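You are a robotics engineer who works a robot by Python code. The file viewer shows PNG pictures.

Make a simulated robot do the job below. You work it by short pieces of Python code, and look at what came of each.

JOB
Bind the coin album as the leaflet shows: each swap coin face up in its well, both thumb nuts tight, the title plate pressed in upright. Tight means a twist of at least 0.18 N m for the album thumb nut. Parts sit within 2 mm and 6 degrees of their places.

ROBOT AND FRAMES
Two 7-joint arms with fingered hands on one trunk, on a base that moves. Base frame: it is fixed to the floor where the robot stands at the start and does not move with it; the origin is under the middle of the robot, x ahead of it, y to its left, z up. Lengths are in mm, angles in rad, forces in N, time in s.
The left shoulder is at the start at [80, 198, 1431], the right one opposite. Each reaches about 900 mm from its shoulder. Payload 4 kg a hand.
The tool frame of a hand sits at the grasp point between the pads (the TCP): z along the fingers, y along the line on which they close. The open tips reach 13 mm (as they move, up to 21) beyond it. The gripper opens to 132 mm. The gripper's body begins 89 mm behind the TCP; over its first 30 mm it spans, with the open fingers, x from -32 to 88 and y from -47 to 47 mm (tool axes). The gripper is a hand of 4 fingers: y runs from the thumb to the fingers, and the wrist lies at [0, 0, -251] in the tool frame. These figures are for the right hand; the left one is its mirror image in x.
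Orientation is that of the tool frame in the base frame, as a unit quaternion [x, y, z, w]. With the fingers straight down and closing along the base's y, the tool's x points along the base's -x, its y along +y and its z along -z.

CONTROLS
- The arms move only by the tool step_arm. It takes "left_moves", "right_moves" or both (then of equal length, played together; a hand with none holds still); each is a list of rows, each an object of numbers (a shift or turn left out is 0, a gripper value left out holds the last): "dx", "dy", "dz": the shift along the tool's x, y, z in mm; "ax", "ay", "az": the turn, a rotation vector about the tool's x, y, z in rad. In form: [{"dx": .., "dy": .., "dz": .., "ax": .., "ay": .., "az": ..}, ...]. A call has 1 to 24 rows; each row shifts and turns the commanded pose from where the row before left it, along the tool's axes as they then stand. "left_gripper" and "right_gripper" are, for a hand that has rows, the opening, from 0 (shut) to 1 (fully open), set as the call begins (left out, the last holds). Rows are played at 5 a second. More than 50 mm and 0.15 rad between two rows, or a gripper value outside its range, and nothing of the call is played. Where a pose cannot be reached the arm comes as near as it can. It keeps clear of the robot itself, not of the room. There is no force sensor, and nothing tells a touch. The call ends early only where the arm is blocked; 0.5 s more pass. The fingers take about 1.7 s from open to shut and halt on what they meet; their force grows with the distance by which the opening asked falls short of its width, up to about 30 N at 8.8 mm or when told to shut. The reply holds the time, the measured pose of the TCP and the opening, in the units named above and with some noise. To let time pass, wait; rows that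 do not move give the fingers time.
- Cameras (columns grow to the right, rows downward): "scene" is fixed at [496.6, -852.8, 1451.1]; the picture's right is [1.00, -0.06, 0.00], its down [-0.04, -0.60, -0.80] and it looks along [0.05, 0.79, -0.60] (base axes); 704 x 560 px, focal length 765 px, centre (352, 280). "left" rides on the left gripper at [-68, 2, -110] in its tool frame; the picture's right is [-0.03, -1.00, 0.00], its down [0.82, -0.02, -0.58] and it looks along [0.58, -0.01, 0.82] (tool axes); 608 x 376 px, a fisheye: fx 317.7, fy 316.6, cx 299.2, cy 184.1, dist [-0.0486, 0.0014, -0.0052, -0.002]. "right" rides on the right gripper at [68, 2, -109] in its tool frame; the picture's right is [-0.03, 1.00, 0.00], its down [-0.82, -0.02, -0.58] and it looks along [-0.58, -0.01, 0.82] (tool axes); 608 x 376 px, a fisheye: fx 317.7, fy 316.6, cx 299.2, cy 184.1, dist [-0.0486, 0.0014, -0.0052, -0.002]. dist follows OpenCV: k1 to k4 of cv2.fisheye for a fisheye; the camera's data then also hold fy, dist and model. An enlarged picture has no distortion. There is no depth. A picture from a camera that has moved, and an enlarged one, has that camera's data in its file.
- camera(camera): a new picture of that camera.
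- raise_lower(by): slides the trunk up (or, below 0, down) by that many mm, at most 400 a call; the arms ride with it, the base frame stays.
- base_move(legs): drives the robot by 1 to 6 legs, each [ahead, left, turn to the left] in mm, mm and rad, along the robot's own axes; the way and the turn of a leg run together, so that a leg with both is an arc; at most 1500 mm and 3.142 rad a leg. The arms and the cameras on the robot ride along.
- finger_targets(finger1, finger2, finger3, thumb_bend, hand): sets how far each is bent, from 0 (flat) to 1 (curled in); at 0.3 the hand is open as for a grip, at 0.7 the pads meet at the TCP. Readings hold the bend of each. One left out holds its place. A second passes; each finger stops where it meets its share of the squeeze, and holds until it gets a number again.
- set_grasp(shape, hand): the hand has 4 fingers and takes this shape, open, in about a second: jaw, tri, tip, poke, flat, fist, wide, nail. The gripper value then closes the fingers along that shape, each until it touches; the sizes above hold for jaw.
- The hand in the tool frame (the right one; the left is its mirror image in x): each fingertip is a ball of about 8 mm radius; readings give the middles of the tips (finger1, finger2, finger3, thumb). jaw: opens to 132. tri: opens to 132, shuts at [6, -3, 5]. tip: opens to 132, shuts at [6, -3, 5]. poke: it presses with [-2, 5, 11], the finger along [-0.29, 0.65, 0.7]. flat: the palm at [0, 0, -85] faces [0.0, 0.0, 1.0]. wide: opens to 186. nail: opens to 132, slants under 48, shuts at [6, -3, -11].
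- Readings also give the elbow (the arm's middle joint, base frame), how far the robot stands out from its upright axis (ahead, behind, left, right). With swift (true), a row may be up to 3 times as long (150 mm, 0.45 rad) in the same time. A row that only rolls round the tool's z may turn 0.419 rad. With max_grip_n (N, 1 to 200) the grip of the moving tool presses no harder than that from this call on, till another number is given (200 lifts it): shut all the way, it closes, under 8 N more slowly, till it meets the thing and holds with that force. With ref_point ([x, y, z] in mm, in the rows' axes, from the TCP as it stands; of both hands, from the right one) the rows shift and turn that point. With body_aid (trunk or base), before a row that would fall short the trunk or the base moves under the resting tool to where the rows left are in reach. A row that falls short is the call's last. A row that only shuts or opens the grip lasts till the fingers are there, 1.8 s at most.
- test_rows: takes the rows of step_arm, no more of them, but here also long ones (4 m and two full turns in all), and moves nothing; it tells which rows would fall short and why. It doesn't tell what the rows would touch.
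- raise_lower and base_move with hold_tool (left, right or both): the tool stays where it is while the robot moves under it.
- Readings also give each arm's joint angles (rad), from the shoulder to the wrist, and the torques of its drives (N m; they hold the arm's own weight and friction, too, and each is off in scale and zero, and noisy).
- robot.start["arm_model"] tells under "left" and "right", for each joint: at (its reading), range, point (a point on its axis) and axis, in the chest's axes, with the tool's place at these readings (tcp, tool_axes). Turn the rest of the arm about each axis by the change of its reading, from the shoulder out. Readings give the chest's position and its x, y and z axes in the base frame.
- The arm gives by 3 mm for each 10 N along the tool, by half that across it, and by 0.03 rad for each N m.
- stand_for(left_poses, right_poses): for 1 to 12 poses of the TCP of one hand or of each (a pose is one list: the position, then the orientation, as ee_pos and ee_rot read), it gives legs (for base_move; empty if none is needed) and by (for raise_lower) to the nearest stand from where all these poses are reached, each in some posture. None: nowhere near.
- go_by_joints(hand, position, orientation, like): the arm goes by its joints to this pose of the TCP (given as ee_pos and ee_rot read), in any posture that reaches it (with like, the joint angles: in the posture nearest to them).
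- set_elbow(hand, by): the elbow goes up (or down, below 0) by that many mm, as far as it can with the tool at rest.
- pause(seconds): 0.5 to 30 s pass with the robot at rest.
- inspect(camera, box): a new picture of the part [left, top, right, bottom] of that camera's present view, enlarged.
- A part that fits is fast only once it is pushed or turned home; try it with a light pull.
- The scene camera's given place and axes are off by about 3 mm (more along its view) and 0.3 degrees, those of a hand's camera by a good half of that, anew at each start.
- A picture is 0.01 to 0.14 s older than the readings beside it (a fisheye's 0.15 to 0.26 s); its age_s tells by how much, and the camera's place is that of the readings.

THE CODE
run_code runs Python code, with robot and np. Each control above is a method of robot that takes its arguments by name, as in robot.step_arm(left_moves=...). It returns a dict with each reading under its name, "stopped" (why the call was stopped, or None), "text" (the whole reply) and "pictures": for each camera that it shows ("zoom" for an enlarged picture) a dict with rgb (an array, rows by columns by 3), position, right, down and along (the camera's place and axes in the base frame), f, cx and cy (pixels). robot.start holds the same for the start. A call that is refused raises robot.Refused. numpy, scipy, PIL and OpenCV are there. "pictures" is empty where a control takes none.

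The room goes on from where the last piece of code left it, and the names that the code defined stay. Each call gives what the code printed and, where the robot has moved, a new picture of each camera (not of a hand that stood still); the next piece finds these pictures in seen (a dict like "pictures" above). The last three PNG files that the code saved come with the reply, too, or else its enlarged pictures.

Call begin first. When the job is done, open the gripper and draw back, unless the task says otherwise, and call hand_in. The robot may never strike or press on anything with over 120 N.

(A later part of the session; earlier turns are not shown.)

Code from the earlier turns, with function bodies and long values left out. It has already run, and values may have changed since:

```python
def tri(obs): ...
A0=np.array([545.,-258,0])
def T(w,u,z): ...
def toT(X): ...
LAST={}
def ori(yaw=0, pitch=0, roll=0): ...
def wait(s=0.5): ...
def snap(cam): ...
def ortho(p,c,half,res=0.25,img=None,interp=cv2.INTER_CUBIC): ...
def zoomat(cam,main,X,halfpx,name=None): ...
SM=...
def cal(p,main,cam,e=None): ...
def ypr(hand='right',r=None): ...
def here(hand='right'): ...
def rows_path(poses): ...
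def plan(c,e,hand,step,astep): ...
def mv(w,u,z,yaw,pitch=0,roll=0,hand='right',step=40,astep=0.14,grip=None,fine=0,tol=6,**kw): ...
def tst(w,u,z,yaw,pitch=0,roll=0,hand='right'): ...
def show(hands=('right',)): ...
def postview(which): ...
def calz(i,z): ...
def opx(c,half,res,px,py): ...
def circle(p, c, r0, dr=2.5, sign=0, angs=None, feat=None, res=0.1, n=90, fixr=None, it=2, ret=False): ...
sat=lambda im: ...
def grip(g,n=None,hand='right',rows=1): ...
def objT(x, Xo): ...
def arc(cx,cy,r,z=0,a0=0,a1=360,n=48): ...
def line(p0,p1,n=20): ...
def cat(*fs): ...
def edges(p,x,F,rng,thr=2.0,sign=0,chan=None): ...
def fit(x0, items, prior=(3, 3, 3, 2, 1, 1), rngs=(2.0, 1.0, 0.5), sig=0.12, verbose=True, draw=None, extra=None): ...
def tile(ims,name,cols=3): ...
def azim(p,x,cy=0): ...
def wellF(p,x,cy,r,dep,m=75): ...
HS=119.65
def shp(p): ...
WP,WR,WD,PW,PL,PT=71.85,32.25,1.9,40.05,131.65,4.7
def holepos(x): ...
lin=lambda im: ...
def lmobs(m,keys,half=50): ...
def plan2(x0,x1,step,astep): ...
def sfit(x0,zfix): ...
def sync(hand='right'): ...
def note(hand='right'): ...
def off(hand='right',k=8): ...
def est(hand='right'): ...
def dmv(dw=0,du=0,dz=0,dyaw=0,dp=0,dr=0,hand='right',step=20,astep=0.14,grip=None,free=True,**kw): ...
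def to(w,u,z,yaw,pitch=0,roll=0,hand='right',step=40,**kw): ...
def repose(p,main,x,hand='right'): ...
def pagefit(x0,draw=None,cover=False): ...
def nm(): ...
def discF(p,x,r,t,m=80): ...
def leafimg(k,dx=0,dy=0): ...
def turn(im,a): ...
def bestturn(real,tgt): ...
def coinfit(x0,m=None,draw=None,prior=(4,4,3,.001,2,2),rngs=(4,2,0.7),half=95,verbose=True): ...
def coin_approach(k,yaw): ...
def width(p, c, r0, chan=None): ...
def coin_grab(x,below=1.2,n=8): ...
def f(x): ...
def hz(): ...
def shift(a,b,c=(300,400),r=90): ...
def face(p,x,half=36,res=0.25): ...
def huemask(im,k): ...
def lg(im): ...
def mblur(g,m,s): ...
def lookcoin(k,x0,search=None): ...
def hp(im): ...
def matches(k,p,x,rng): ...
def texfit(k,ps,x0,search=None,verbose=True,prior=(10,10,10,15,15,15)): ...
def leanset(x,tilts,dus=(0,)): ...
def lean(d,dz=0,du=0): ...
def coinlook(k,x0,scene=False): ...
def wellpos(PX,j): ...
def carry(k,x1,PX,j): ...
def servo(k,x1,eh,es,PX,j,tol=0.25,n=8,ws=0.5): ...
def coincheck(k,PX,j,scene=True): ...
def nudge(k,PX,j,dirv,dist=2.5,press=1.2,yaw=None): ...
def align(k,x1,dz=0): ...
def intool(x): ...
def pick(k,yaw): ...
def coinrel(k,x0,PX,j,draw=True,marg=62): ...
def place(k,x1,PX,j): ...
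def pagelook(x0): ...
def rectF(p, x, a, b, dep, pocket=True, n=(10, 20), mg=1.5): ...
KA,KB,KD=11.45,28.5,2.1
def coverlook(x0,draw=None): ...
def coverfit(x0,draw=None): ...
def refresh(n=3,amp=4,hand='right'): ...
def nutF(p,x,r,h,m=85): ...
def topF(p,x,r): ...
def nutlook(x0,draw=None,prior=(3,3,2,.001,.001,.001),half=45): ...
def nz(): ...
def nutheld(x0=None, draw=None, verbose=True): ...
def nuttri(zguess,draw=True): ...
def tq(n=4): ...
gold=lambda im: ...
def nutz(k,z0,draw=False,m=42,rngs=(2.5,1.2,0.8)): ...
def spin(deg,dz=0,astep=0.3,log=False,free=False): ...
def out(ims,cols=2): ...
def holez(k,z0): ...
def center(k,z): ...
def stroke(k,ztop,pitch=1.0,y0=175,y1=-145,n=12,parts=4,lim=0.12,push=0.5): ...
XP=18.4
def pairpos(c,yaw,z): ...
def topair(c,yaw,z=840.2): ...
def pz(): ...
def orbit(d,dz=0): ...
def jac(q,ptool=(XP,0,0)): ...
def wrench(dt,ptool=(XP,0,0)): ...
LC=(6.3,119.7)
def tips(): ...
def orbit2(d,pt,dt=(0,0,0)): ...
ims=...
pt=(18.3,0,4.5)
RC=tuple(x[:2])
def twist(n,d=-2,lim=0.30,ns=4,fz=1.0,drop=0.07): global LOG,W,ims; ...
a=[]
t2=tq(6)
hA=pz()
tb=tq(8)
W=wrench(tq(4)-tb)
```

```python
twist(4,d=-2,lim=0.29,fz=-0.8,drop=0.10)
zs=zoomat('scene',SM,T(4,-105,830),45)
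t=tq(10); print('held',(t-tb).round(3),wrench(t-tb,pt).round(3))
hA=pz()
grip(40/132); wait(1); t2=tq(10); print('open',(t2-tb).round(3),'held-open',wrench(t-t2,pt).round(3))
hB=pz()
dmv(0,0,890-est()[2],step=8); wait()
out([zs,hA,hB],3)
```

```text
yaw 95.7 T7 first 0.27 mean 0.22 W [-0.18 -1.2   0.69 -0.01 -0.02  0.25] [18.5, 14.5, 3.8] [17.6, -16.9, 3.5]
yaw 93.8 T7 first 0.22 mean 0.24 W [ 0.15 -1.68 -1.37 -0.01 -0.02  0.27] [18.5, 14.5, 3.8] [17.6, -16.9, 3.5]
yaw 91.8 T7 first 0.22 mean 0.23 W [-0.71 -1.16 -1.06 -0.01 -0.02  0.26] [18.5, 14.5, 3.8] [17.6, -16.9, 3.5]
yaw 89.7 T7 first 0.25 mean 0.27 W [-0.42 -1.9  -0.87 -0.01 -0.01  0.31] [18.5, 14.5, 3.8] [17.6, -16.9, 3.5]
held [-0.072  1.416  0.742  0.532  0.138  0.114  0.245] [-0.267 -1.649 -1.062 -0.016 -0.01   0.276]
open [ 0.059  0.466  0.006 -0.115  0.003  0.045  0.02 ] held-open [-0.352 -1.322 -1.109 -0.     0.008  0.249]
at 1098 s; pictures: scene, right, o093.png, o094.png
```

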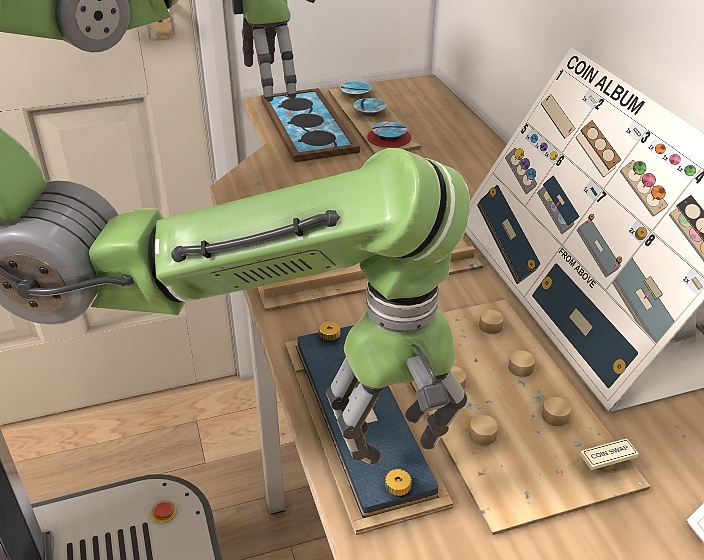

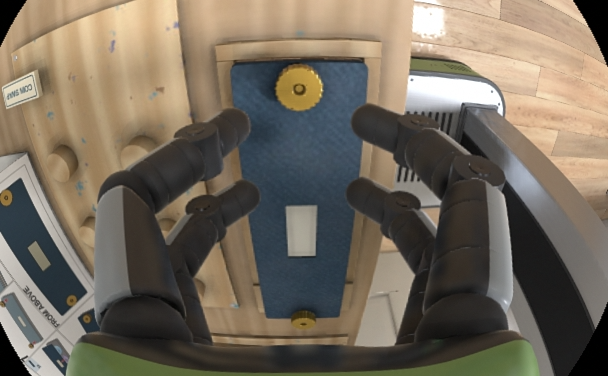

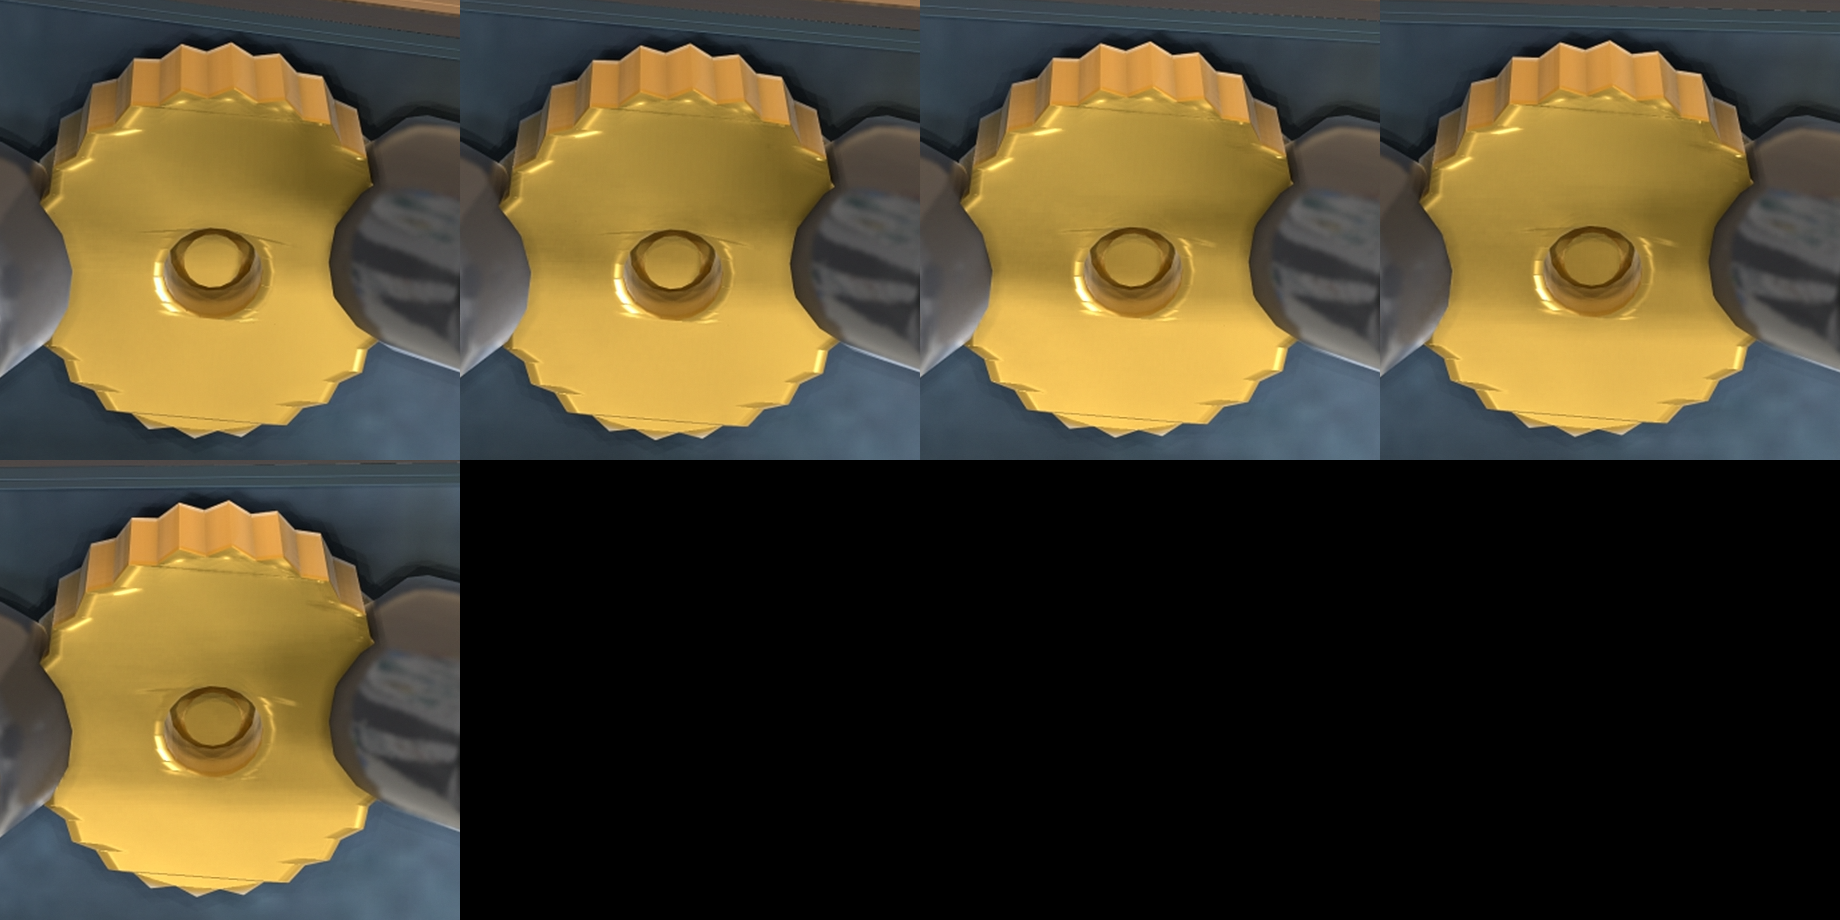

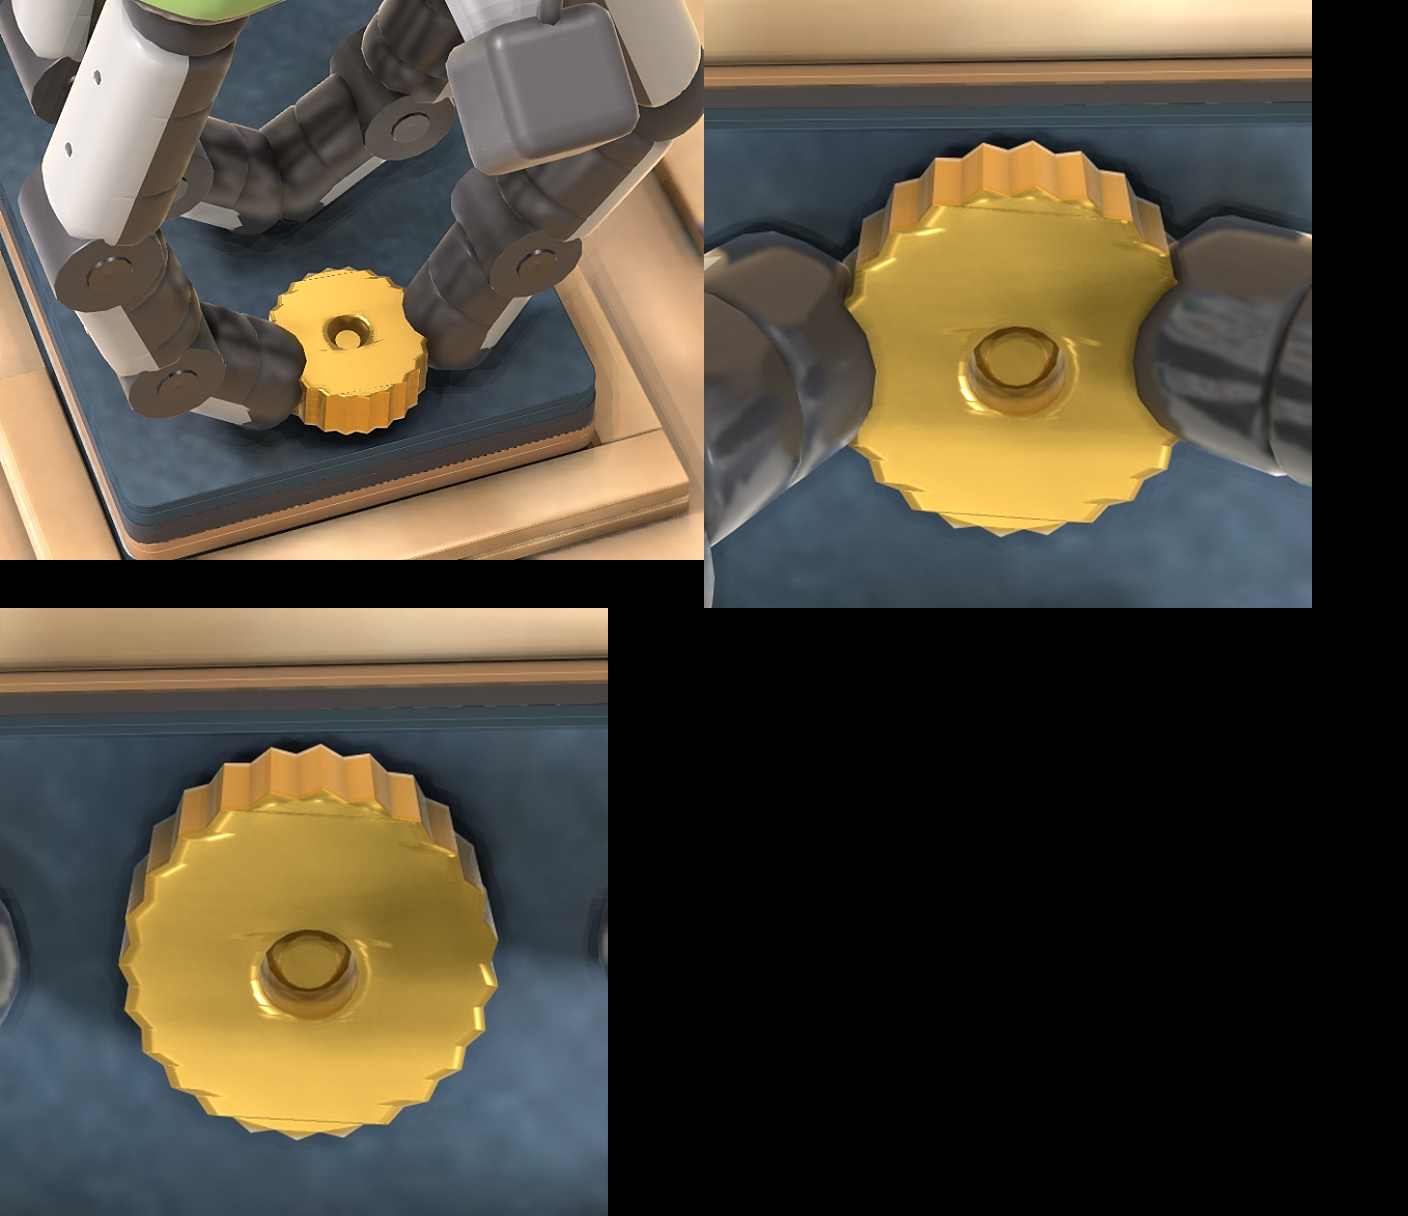

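```python
to(*pairpos(LC,120,885),120,step=30); wait()
x,p=topair(LC,120,z=839.2)
tb=tq(8); print(tb.round(2))
grip(0,30); wait(1); W=wrench(tq(4)-tb); print('jaw 30',tips(),W.round(2))
twist(8,d=-1.5,lim=0.255,fz=0.0,drop=0.10)
```

```text
nut [  5.103 119.892 837.25 ] in tool [17.406  1.255  2.047]
nut [  5.62  119.731 837.764] in tool [18.228  0.098  1.455]
[ 0.98  5.23  9.99  6.59 -0.06 -0.04 -0.3 ]
jaw 30 [[18.5, 18.5, 3.4], [-17.7, 4.8, 4.5], [-17.0, -4.8, 4.1], [18.5, -16.3, 4.0]] [ 0.96  0.28 -1.94  0.01 -0.   -0.09]
yaw 118.5 T7 first -0.05 mean -0.03 W [ 0.38 -0.11 -1.94  0.   -0.   -0.02] [18.5, 18.5, 3.4] [18.5, -16.3, 4.0]
yaw 117.0 T7 first -0.02 mean -0.02 W [-0.72 -0.05 -2.07 -0.01  0.   -0.02] [18.5, 18.5, 3.4] [18.5, -16.3, 4.0]
yaw 115.7 T7 first 0.05 mean 0.06 W [ 0.64  0.18 -1.72 -0.01  0.01  0.06] [18.5, 18.5, 3.4] [18.5, -16.3, 4.0]
yaw 114.3 T7 first 0.07 mean 0.10 W [-0.64  0.18 -2.15 -0.   -0.    0.1 ] [18.0, 16.6, 4.2] [17.8, -16.0, 4.5]
yaw 112.7 T7 first 0.18 mean 0.15 W [-0.03  0.53 -1.84 -0.01  0.    0.14] [18.0, 16.6, 4.2] [17.8, -16.0, 4.5]
yaw 111.7 T7 first 0.15 mean 0.18 W [-0.07  1.07 -1.98  0.   -0.01  0.16] [18.0, 16.6, 4.2] [17.8, -16.0, 4.5]
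yaw 109.8 T7 first 0.18 mean 0.22 W [-0.2   0.82 -1.6  -0.    0.    0.2 ] [18.0, 16.6, 4.2] [17.8, -16.0, 4.5]
yaw 108.5 T7 first 0.22 mean 0.18 W [ 1.03 -0.02 -1.94 -0.01 -0.01  0.18] [18.0, 16.6, 4.2] [17.8, -16.0, 4.5]
at 1135 s; pictures: scene, right, o095.png
```

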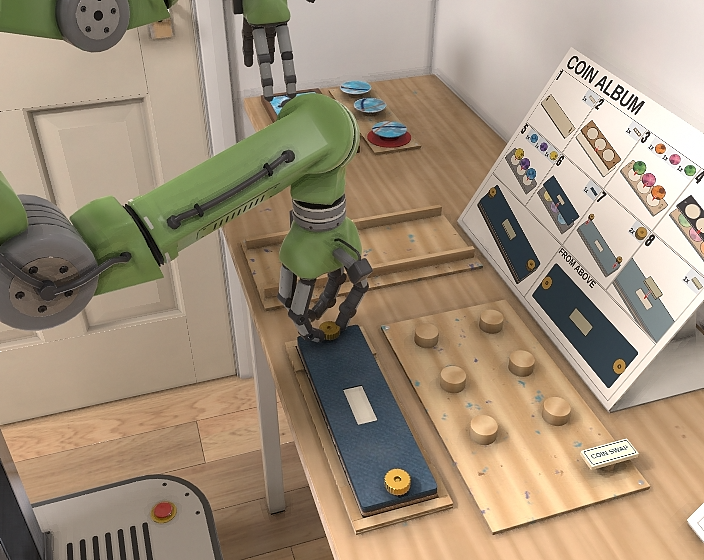

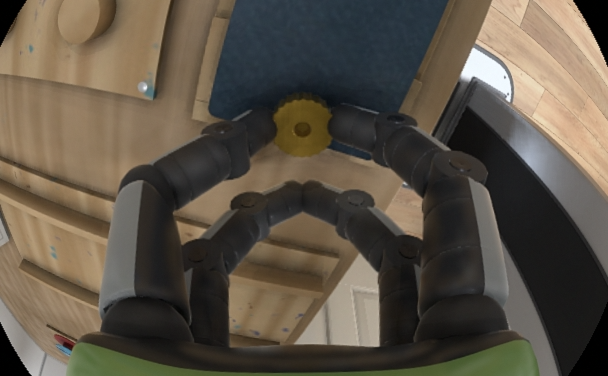

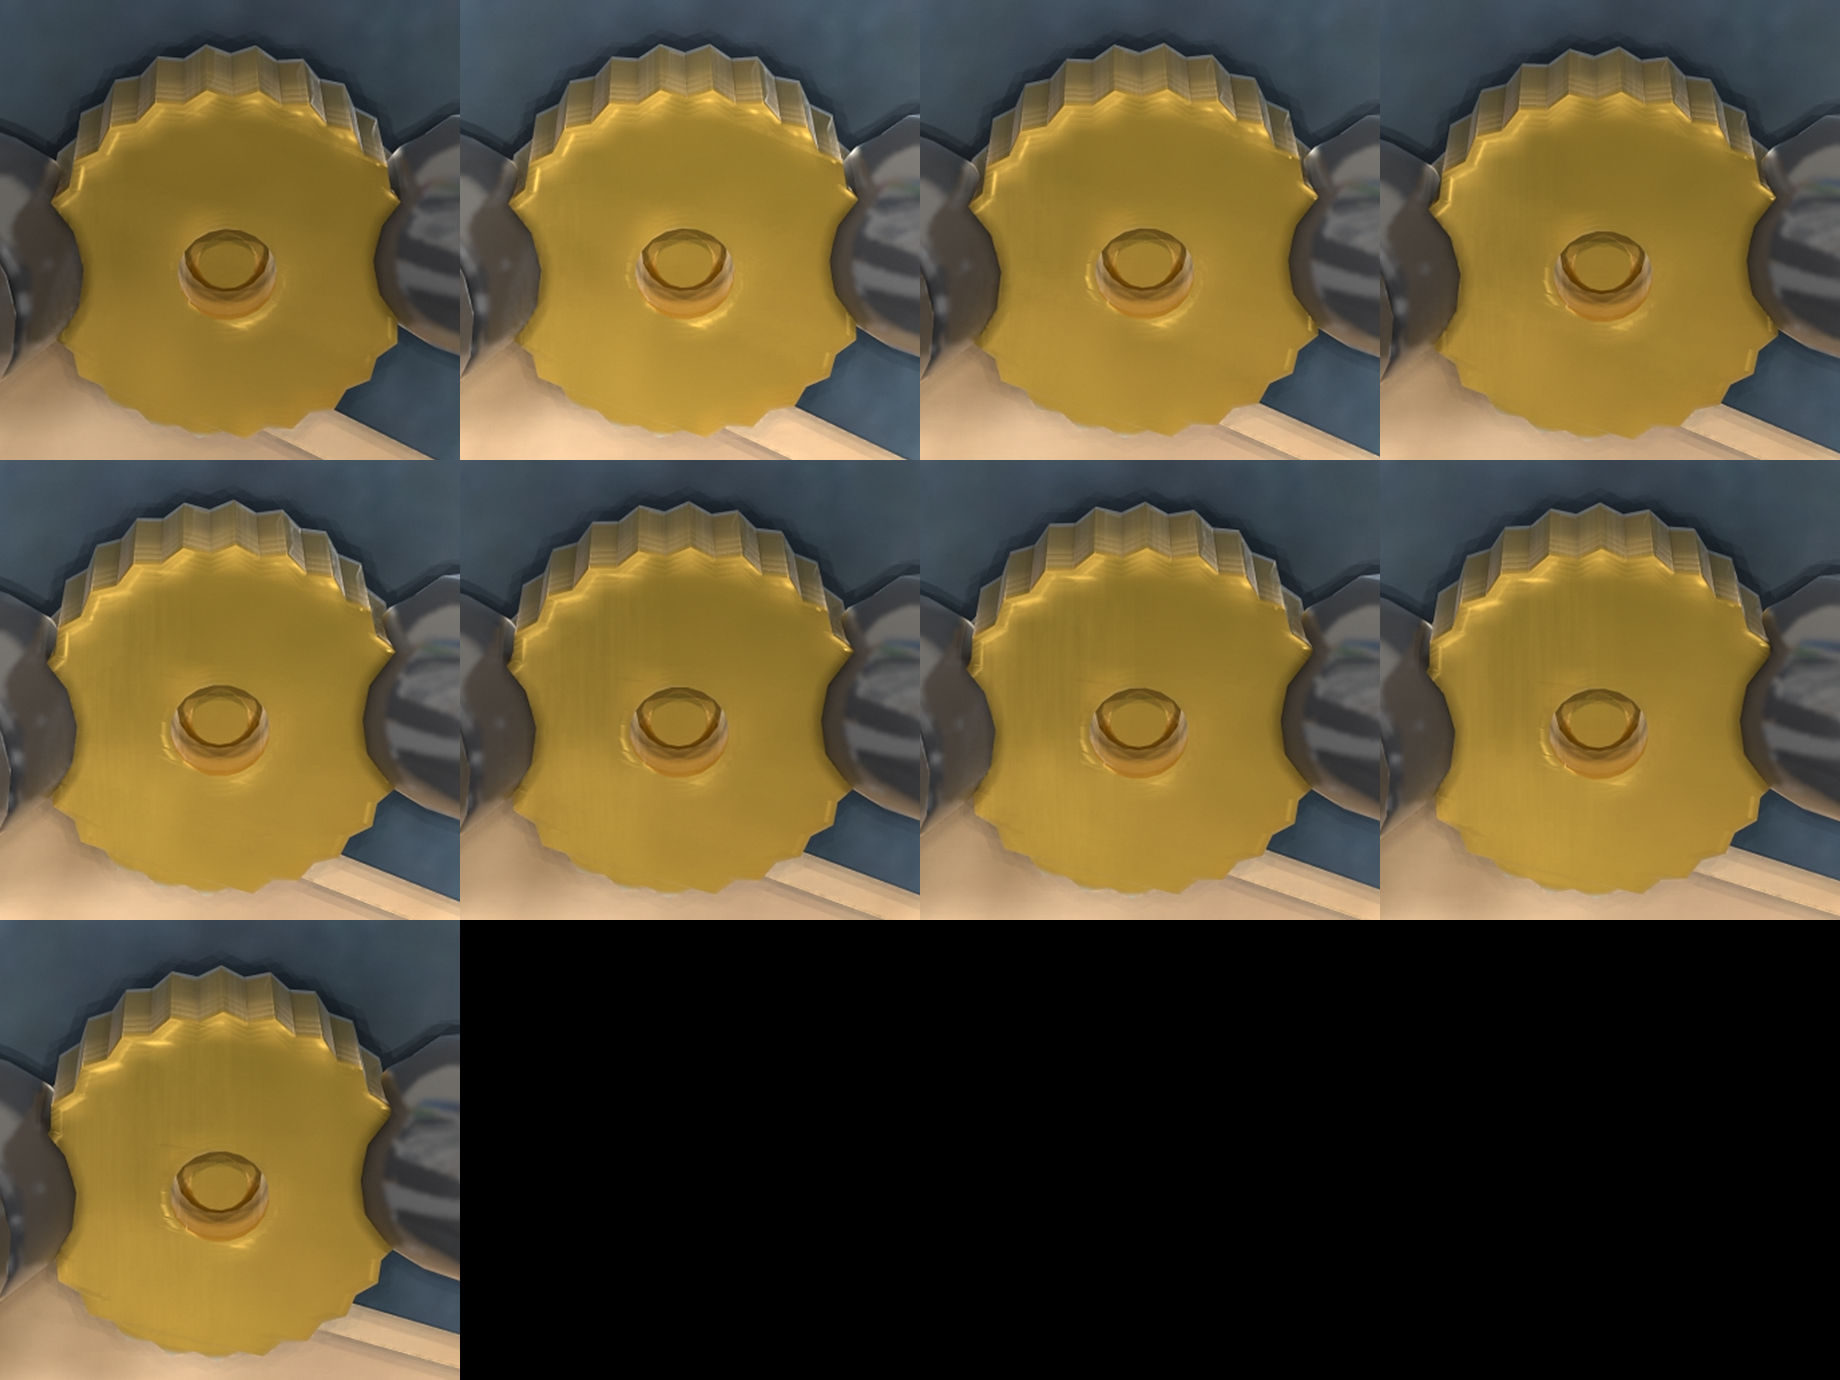

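```python
for i in range(4):
    if W[2]>-0.8: break
    dmv(0,0,-0.5,free=False); W=wrench(tq(3)-tb,pt); print(W.round(2))
twist(7,d=-1.5,lim=0.265,fz=0.5,drop=0.07)
```

```text
[0.09 1.3  0.77 0.   0.   0.19]
yaw 106.9 T7 first 0.22 mean 0.22 W [ 1.15 -0.05  1.73 -0.02  0.01  0.22] [18.0, 16.6, 4.2] [17.8, -16.0, 4.5]
yaw 105.6 T7 first 0.24 mean 0.28 W [-0.    1.72  1.48 -0.01  0.01  0.25] [18.0, 16.6, 4.2] [17.8, -16.0, 4.5]
yaw 104.0 T7 first 0.21 mean 0.24 W [-0.74 -0.68  1.65 -0.01 -0.    0.25] [18.0, 16.6, 4.2] [17.8, -16.0, 4.5]
yaw 102.7 T7 first 0.27 mean 0.26 W [ 1.09 -0.93  1.91 -0.02  0.    0.28] [18.0, 16.6, 4.2] [17.8, -16.0, 4.5]
at 1148 s; pictures: scene, right, o096.png
```

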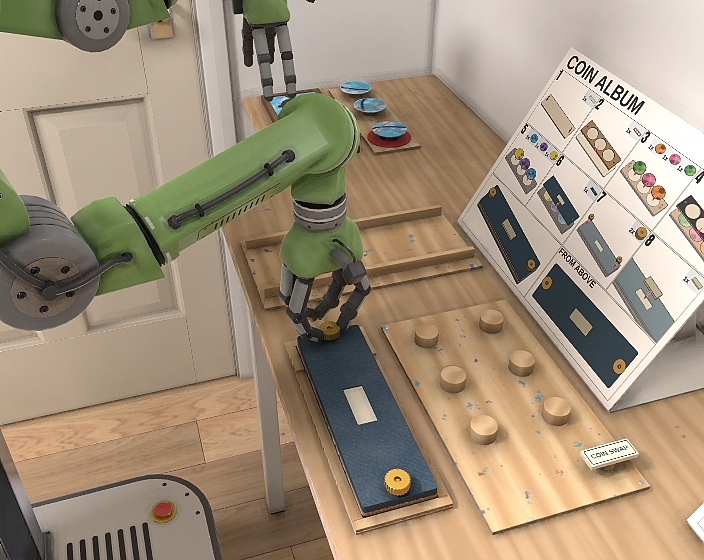

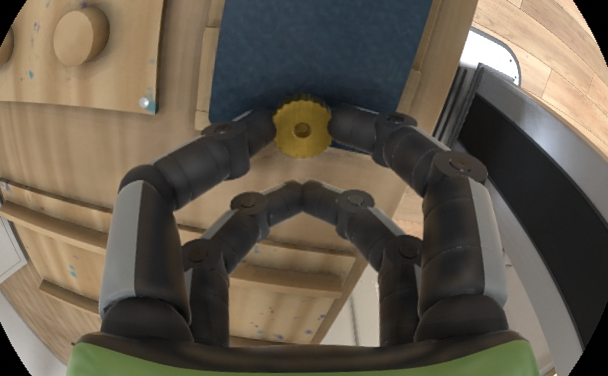

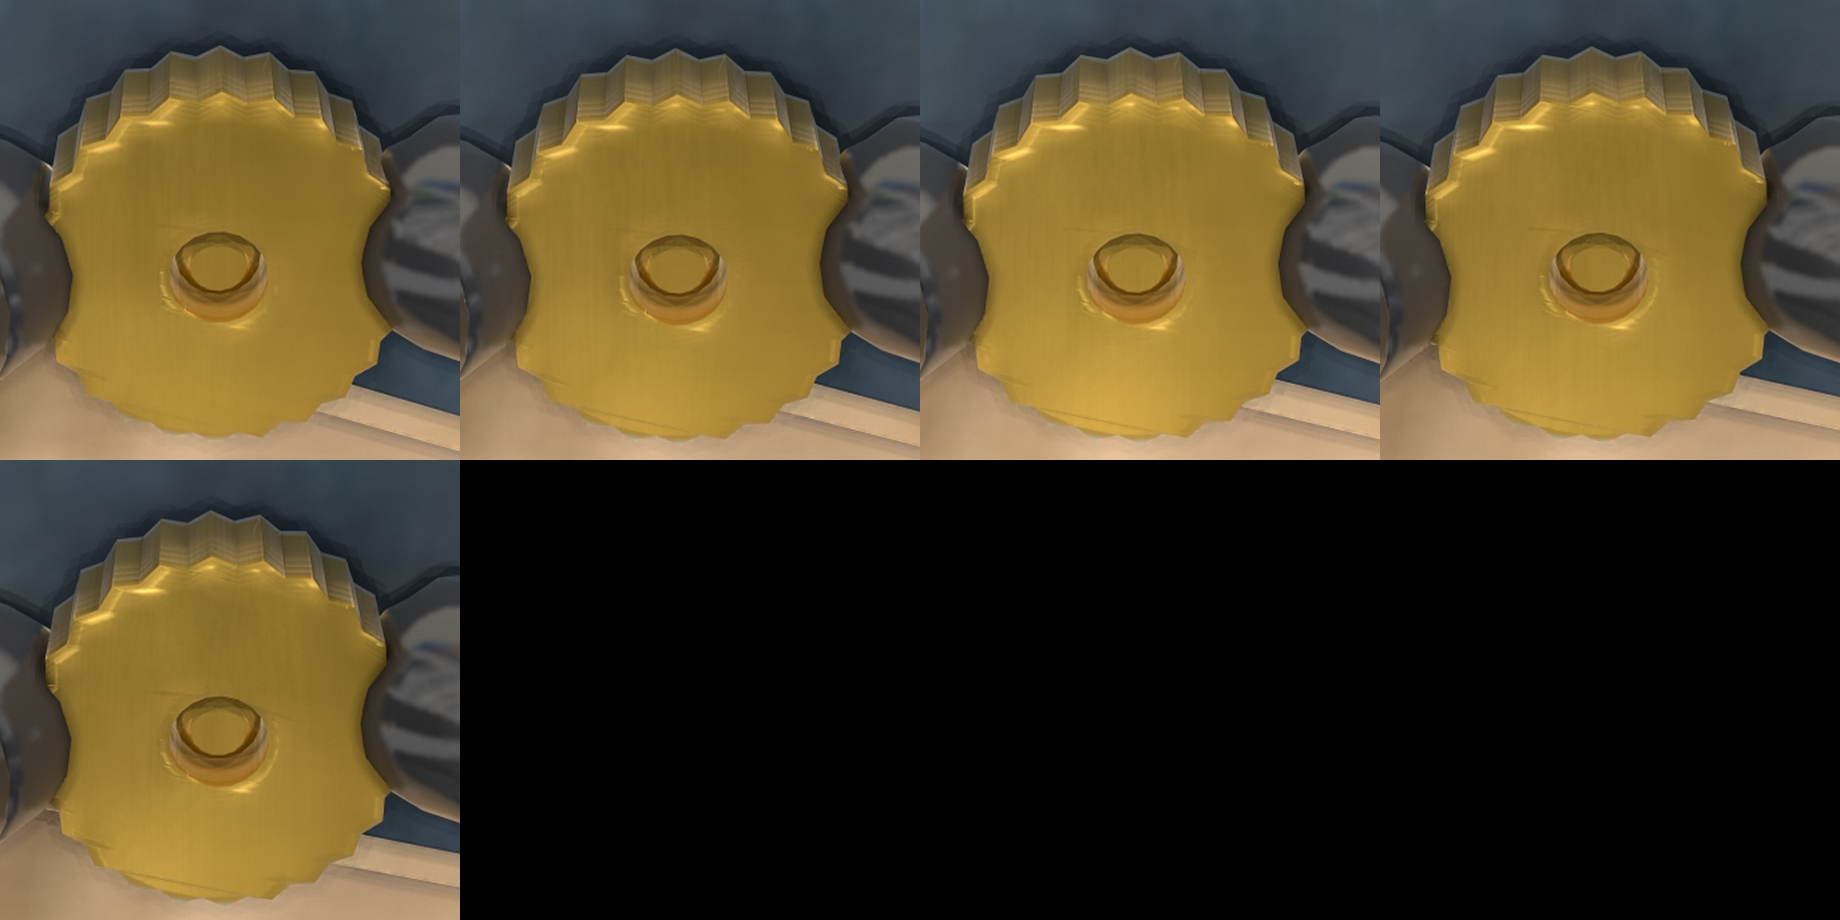

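```python
t=tq(8); grip(40/132); wait(1); t2=tq(8); print('held-open',wrench(t-t2,pt).round(3))
dmv(0,0,900-est()[2],step=8); wait()
zp=zoomat('scene',SM,T(228,-149,826),45)
zl=robot.inspect(camera='scene',box=[590,225,704,355])['pictures']['zoom']
zl2=robot.inspect(camera='scene',box=[520,245,650,395])['pictures']['zoom']
out([zp,zl,zl2],3)
```

```text
held-open [ 1.418 -0.51   0.67   0.001  0.002  0.255]
at 1161 s; pictures: scene, right, o097.png
```

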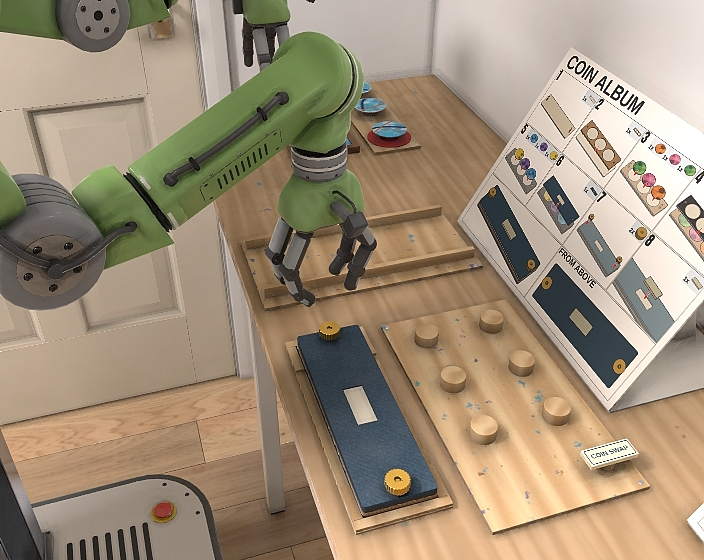

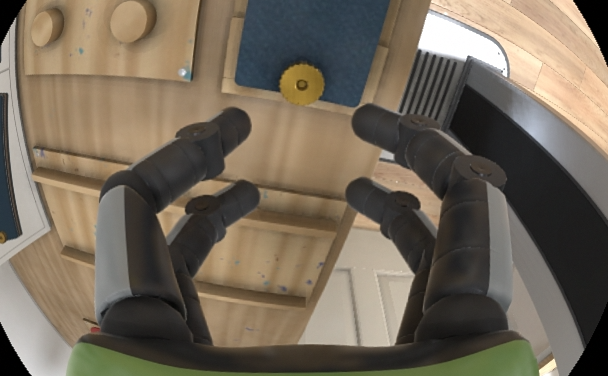

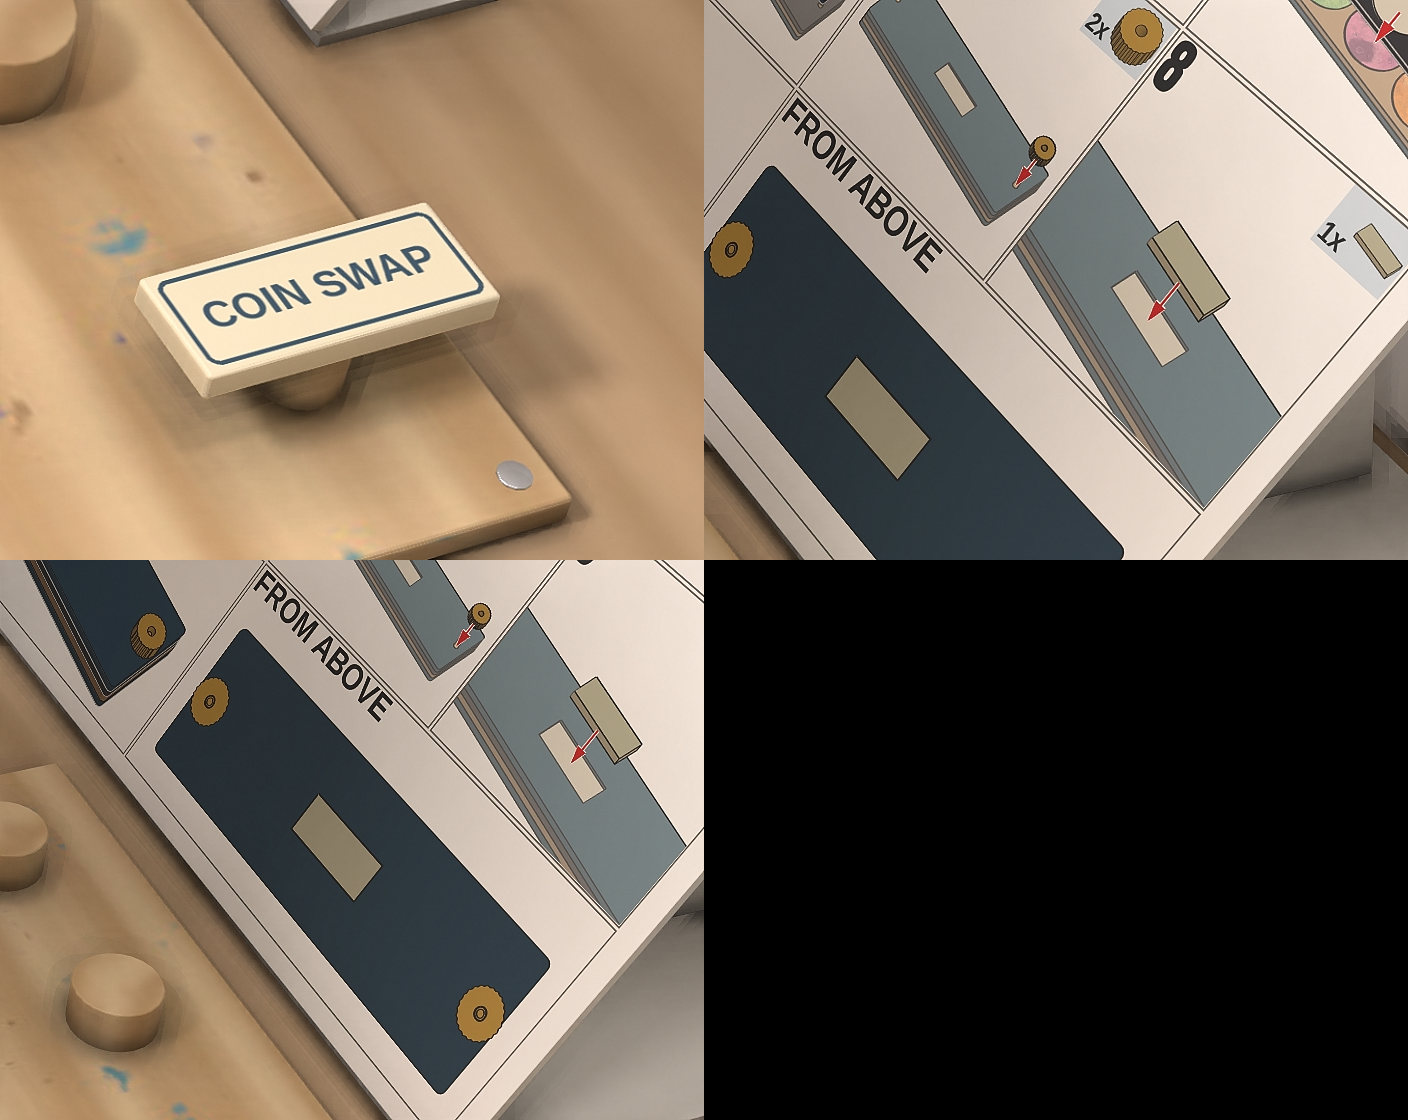

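```python
dmv(0,0,930-est()[2],step=15)
tst(228,-149,900,0)
to(60,-40,930,45,step=30); to(215,-149,900,0,step=30); wait(); refresh(2)
show()
m=snap('right'); s=snap('scene')
zr=repose(zoomat('right',m,T(228,-149,827),75),m,est()); zs=cal(zoomat('scene',SM,T(228,-149,826),45),SM,'scene')
out([zr,zs,ortho(zr,T(228,-149,827),45,0.15),ortho(zs,T(228,-149,827),45,0.15)],2)
```

```text
every row is in reach
off [-2.258  0.605 -0.953 -0.622 -0.074  0.716] sd [0.483 0.569 0.459] 5
right T [ 214.175 -151.227  899.2  ] ypr [-0.091  0.451  0.982] w 40.0 q [0.374 0.654 0.194 0.846 2.436 2.103 0.483] tq [ 0.99 17.5  12.44  6.54 -0.02  0.01 -0.26]
at 1170 s; pictures: scene, right, o098.png
```

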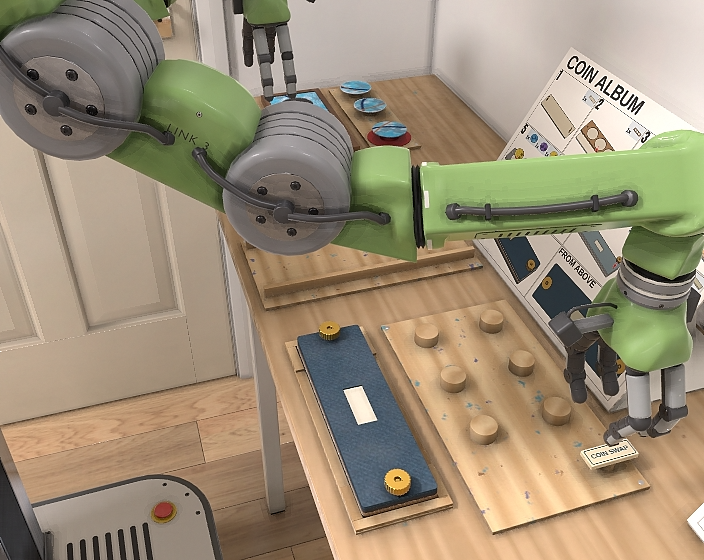

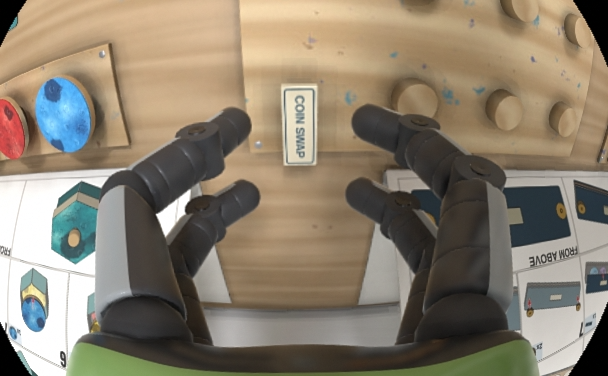

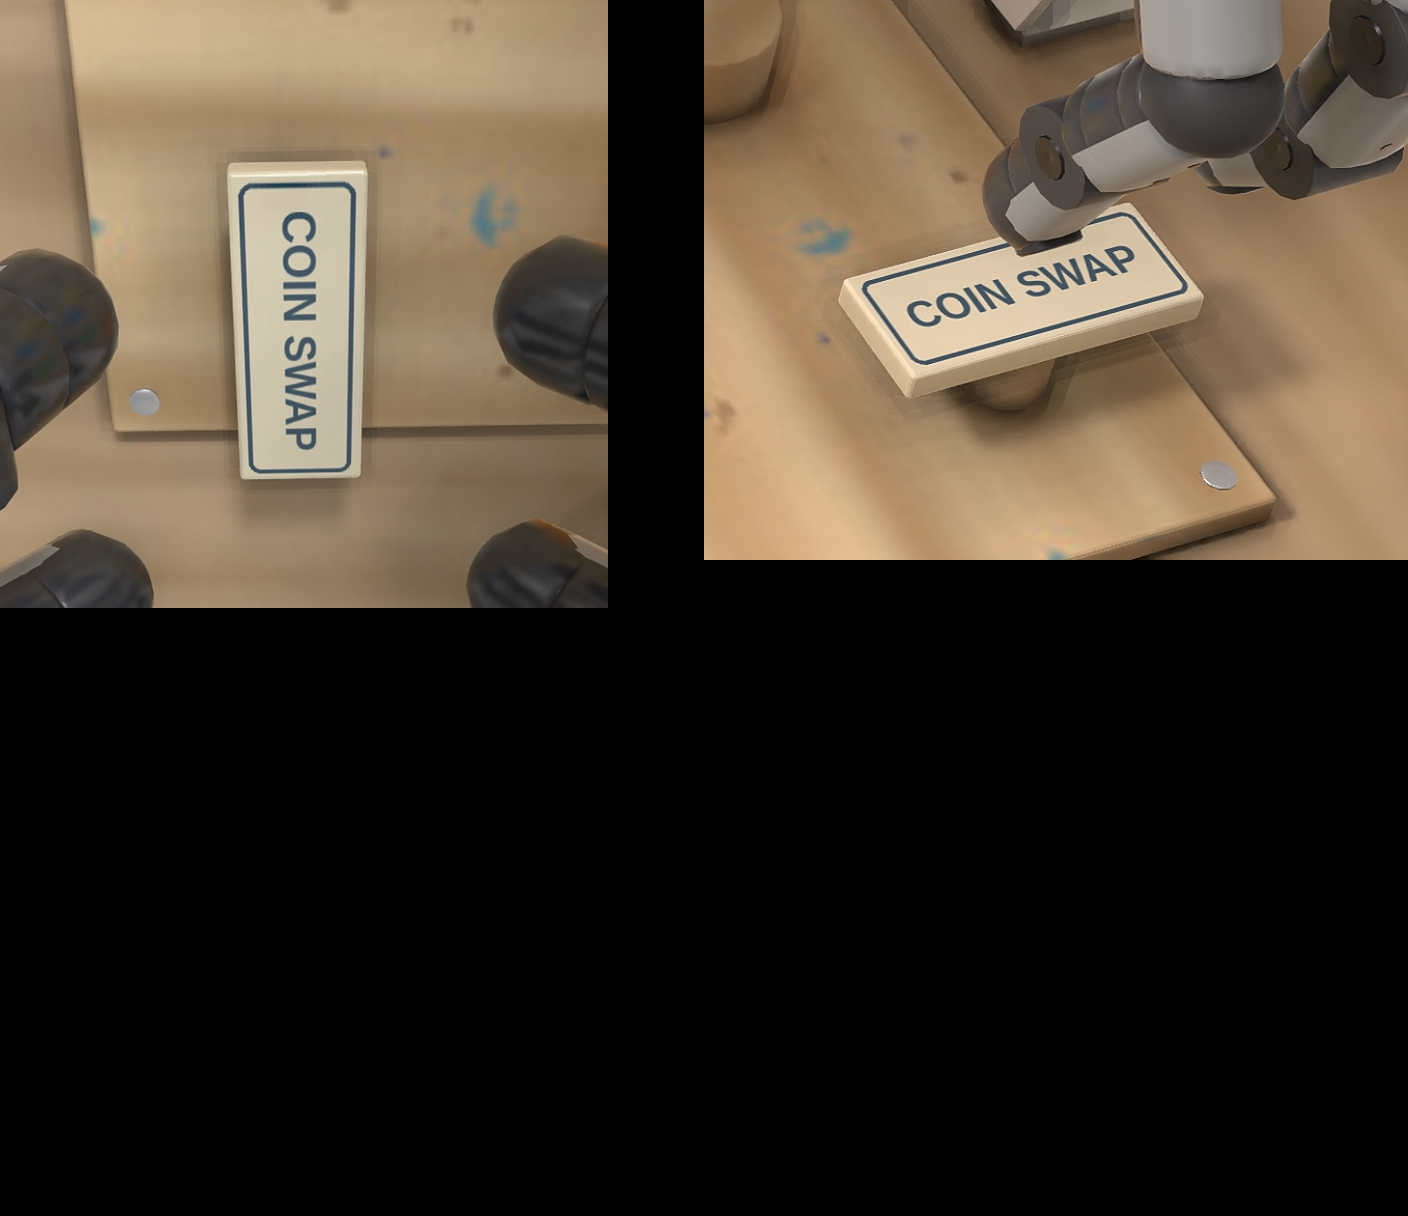

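```python
zs0=cal(zp,SM,'scene')
# corners by hand for a start
c_r=np.array([[229,177],[367,175],[361,477],[240,479]],float); c_s=np.array([[205,378],[139,280],[428,203],[498,294]],float)
```

```text
at 1170 s; pictures: none, as the robot has not moved
```

```python
# hand: (229,177)= -u,-w ; (367,175)= +u,-w ; (361,477)=+u,+w ; (240,479)=-u,+w
prs=[((229,177),(205,378)),((367,175),(139,280)),((361,477),(428,203)),((240,479),(498,294))]
Cs=[]
for a,b in prs:
    X,e=tri([(zr,*a),(zs0,*b)]); Cs.append(toT(X)); print(toT(X),e)
Cs=np.array(Cs); c0=Cs.mean(0); print(c0)
x0=np.array([*c0,90,0,0])
xp=fit(x0,[(zr,lambda e:rectF(zr,x0,e[0],e[1],e[2],False,mg=2.5),dict(chan=lin,sign=-1)),(zs0,lambda e:rectF(zs0,x0,e[0],e[1],e[2],False,mg=2.5),dict(chan=lin,sign=-1))],prior=(3,3,3,3,.01,.01),extra=[11,28,4.5],rngs=(1.5,1.0,0.6),draw=nm())
```

```text
[ 199.418 -160.64   826.789] [0.78, 0.78]
[ 200.128 -139.15   826.66 ] [0.45, 0.45]
[ 255.948 -139.934  826.377] [0.14, 0.14]
[ 253.922 -162.025  828.682] [0.37, 0.37]
[ 227.354 -150.437  827.127]
fit [ 227.278 -150.74   827.381   89.113    0.      -0.001   10.98    28.031    4.996] n [60, 53] med [0.01, 0.02]
at 1170 s; pictures: o099.png
```

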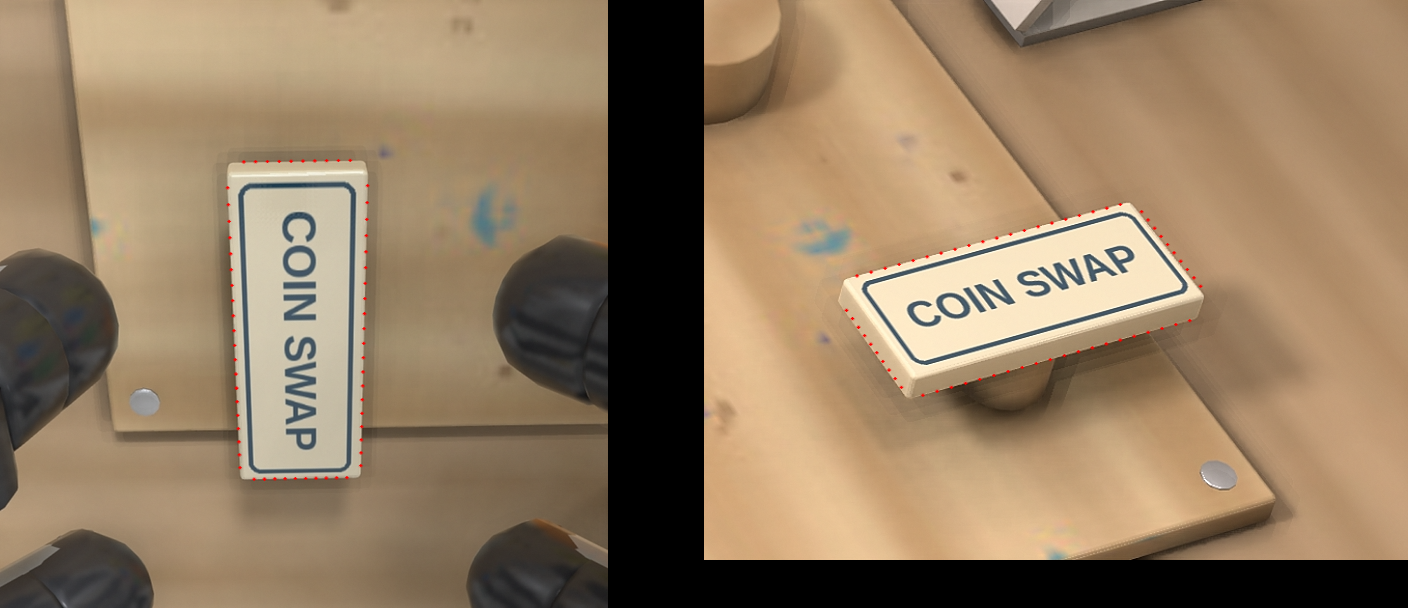

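```python
XPL=xp[:6].copy()
def frameF(a,b,mg=3.0,n=(10,24)):
    o=[]
    for s in (1,-1):
        o.append(line([s*a,-s*(b-mg),0],[s*a,s*(b-mg),0],n[1])); o.append(line([s*(a-mg),s*b,0],[-s*(a-mg),s*b,0],n[0]))
    return cat(*o)
red=lambda im: im[...,0]
xo=fit(XPL,[(zr,lambda e:frameF(*e),dict(chan=red,sign=1)),(zs0,lambda e:frameF(*e),dict(chan=red,sign=1))],prior=(1,1,1,1,.01,.01),extra=[9.5,26.3],rngs=(0.8,0.5,0.4))
xi=fit(XPL,[(zr,lambda e:frameF(*e),dict(chan=red,sign=-1)),(zs0,lambda e:frameF(*e),dict(chan=red,sign=-1))],prior=(1,1,1,1,.01,.01),extra=[8.6,25.5],rngs=(0.8,0.5,0.4),draw=nm())
print(PW,PL,HS,KA,KB,KD)
tst(4,0,870,-90)
to(110,-70,905,-45,step=30); to(4.5,0,870,-90,step=30); wait(); refresh(2); show()
m=snap('right'); zr2=repose(zoomat('right',m,T(4.5,0,823),110),m,est())
out([m,zr2])
```

```text
fit [ 227.058 -150.826  827.916   89.14     0.001   -0.001    9.242   26.104] n [58, 58] med [0.01, 0.01]
fit [ 227.03  -150.825  827.914   89.138    0.001   -0.001    8.41    25.297] n [58, 59] med [0.01, 0.01]
40.05 131.65 119.65 11.45 28.5 2.1
every row is in reach
off [-0.947  2.186 -0.267 -0.362  0.483  0.086] sd [0.448 0.203 0.445] 5
right T [  5.493   0.824 870.1  ] ypr [-89.688   0.476  -0.509] w 40.0 q [ 0.157 -0.199  0.316  1.843  2.096  2.588  1.934] tq [ 0.84  5.97  8.85  6.38  0.01 -0.01 -0.31]
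at 1178 s; pictures: scene, right, o100.png, o101.png
```

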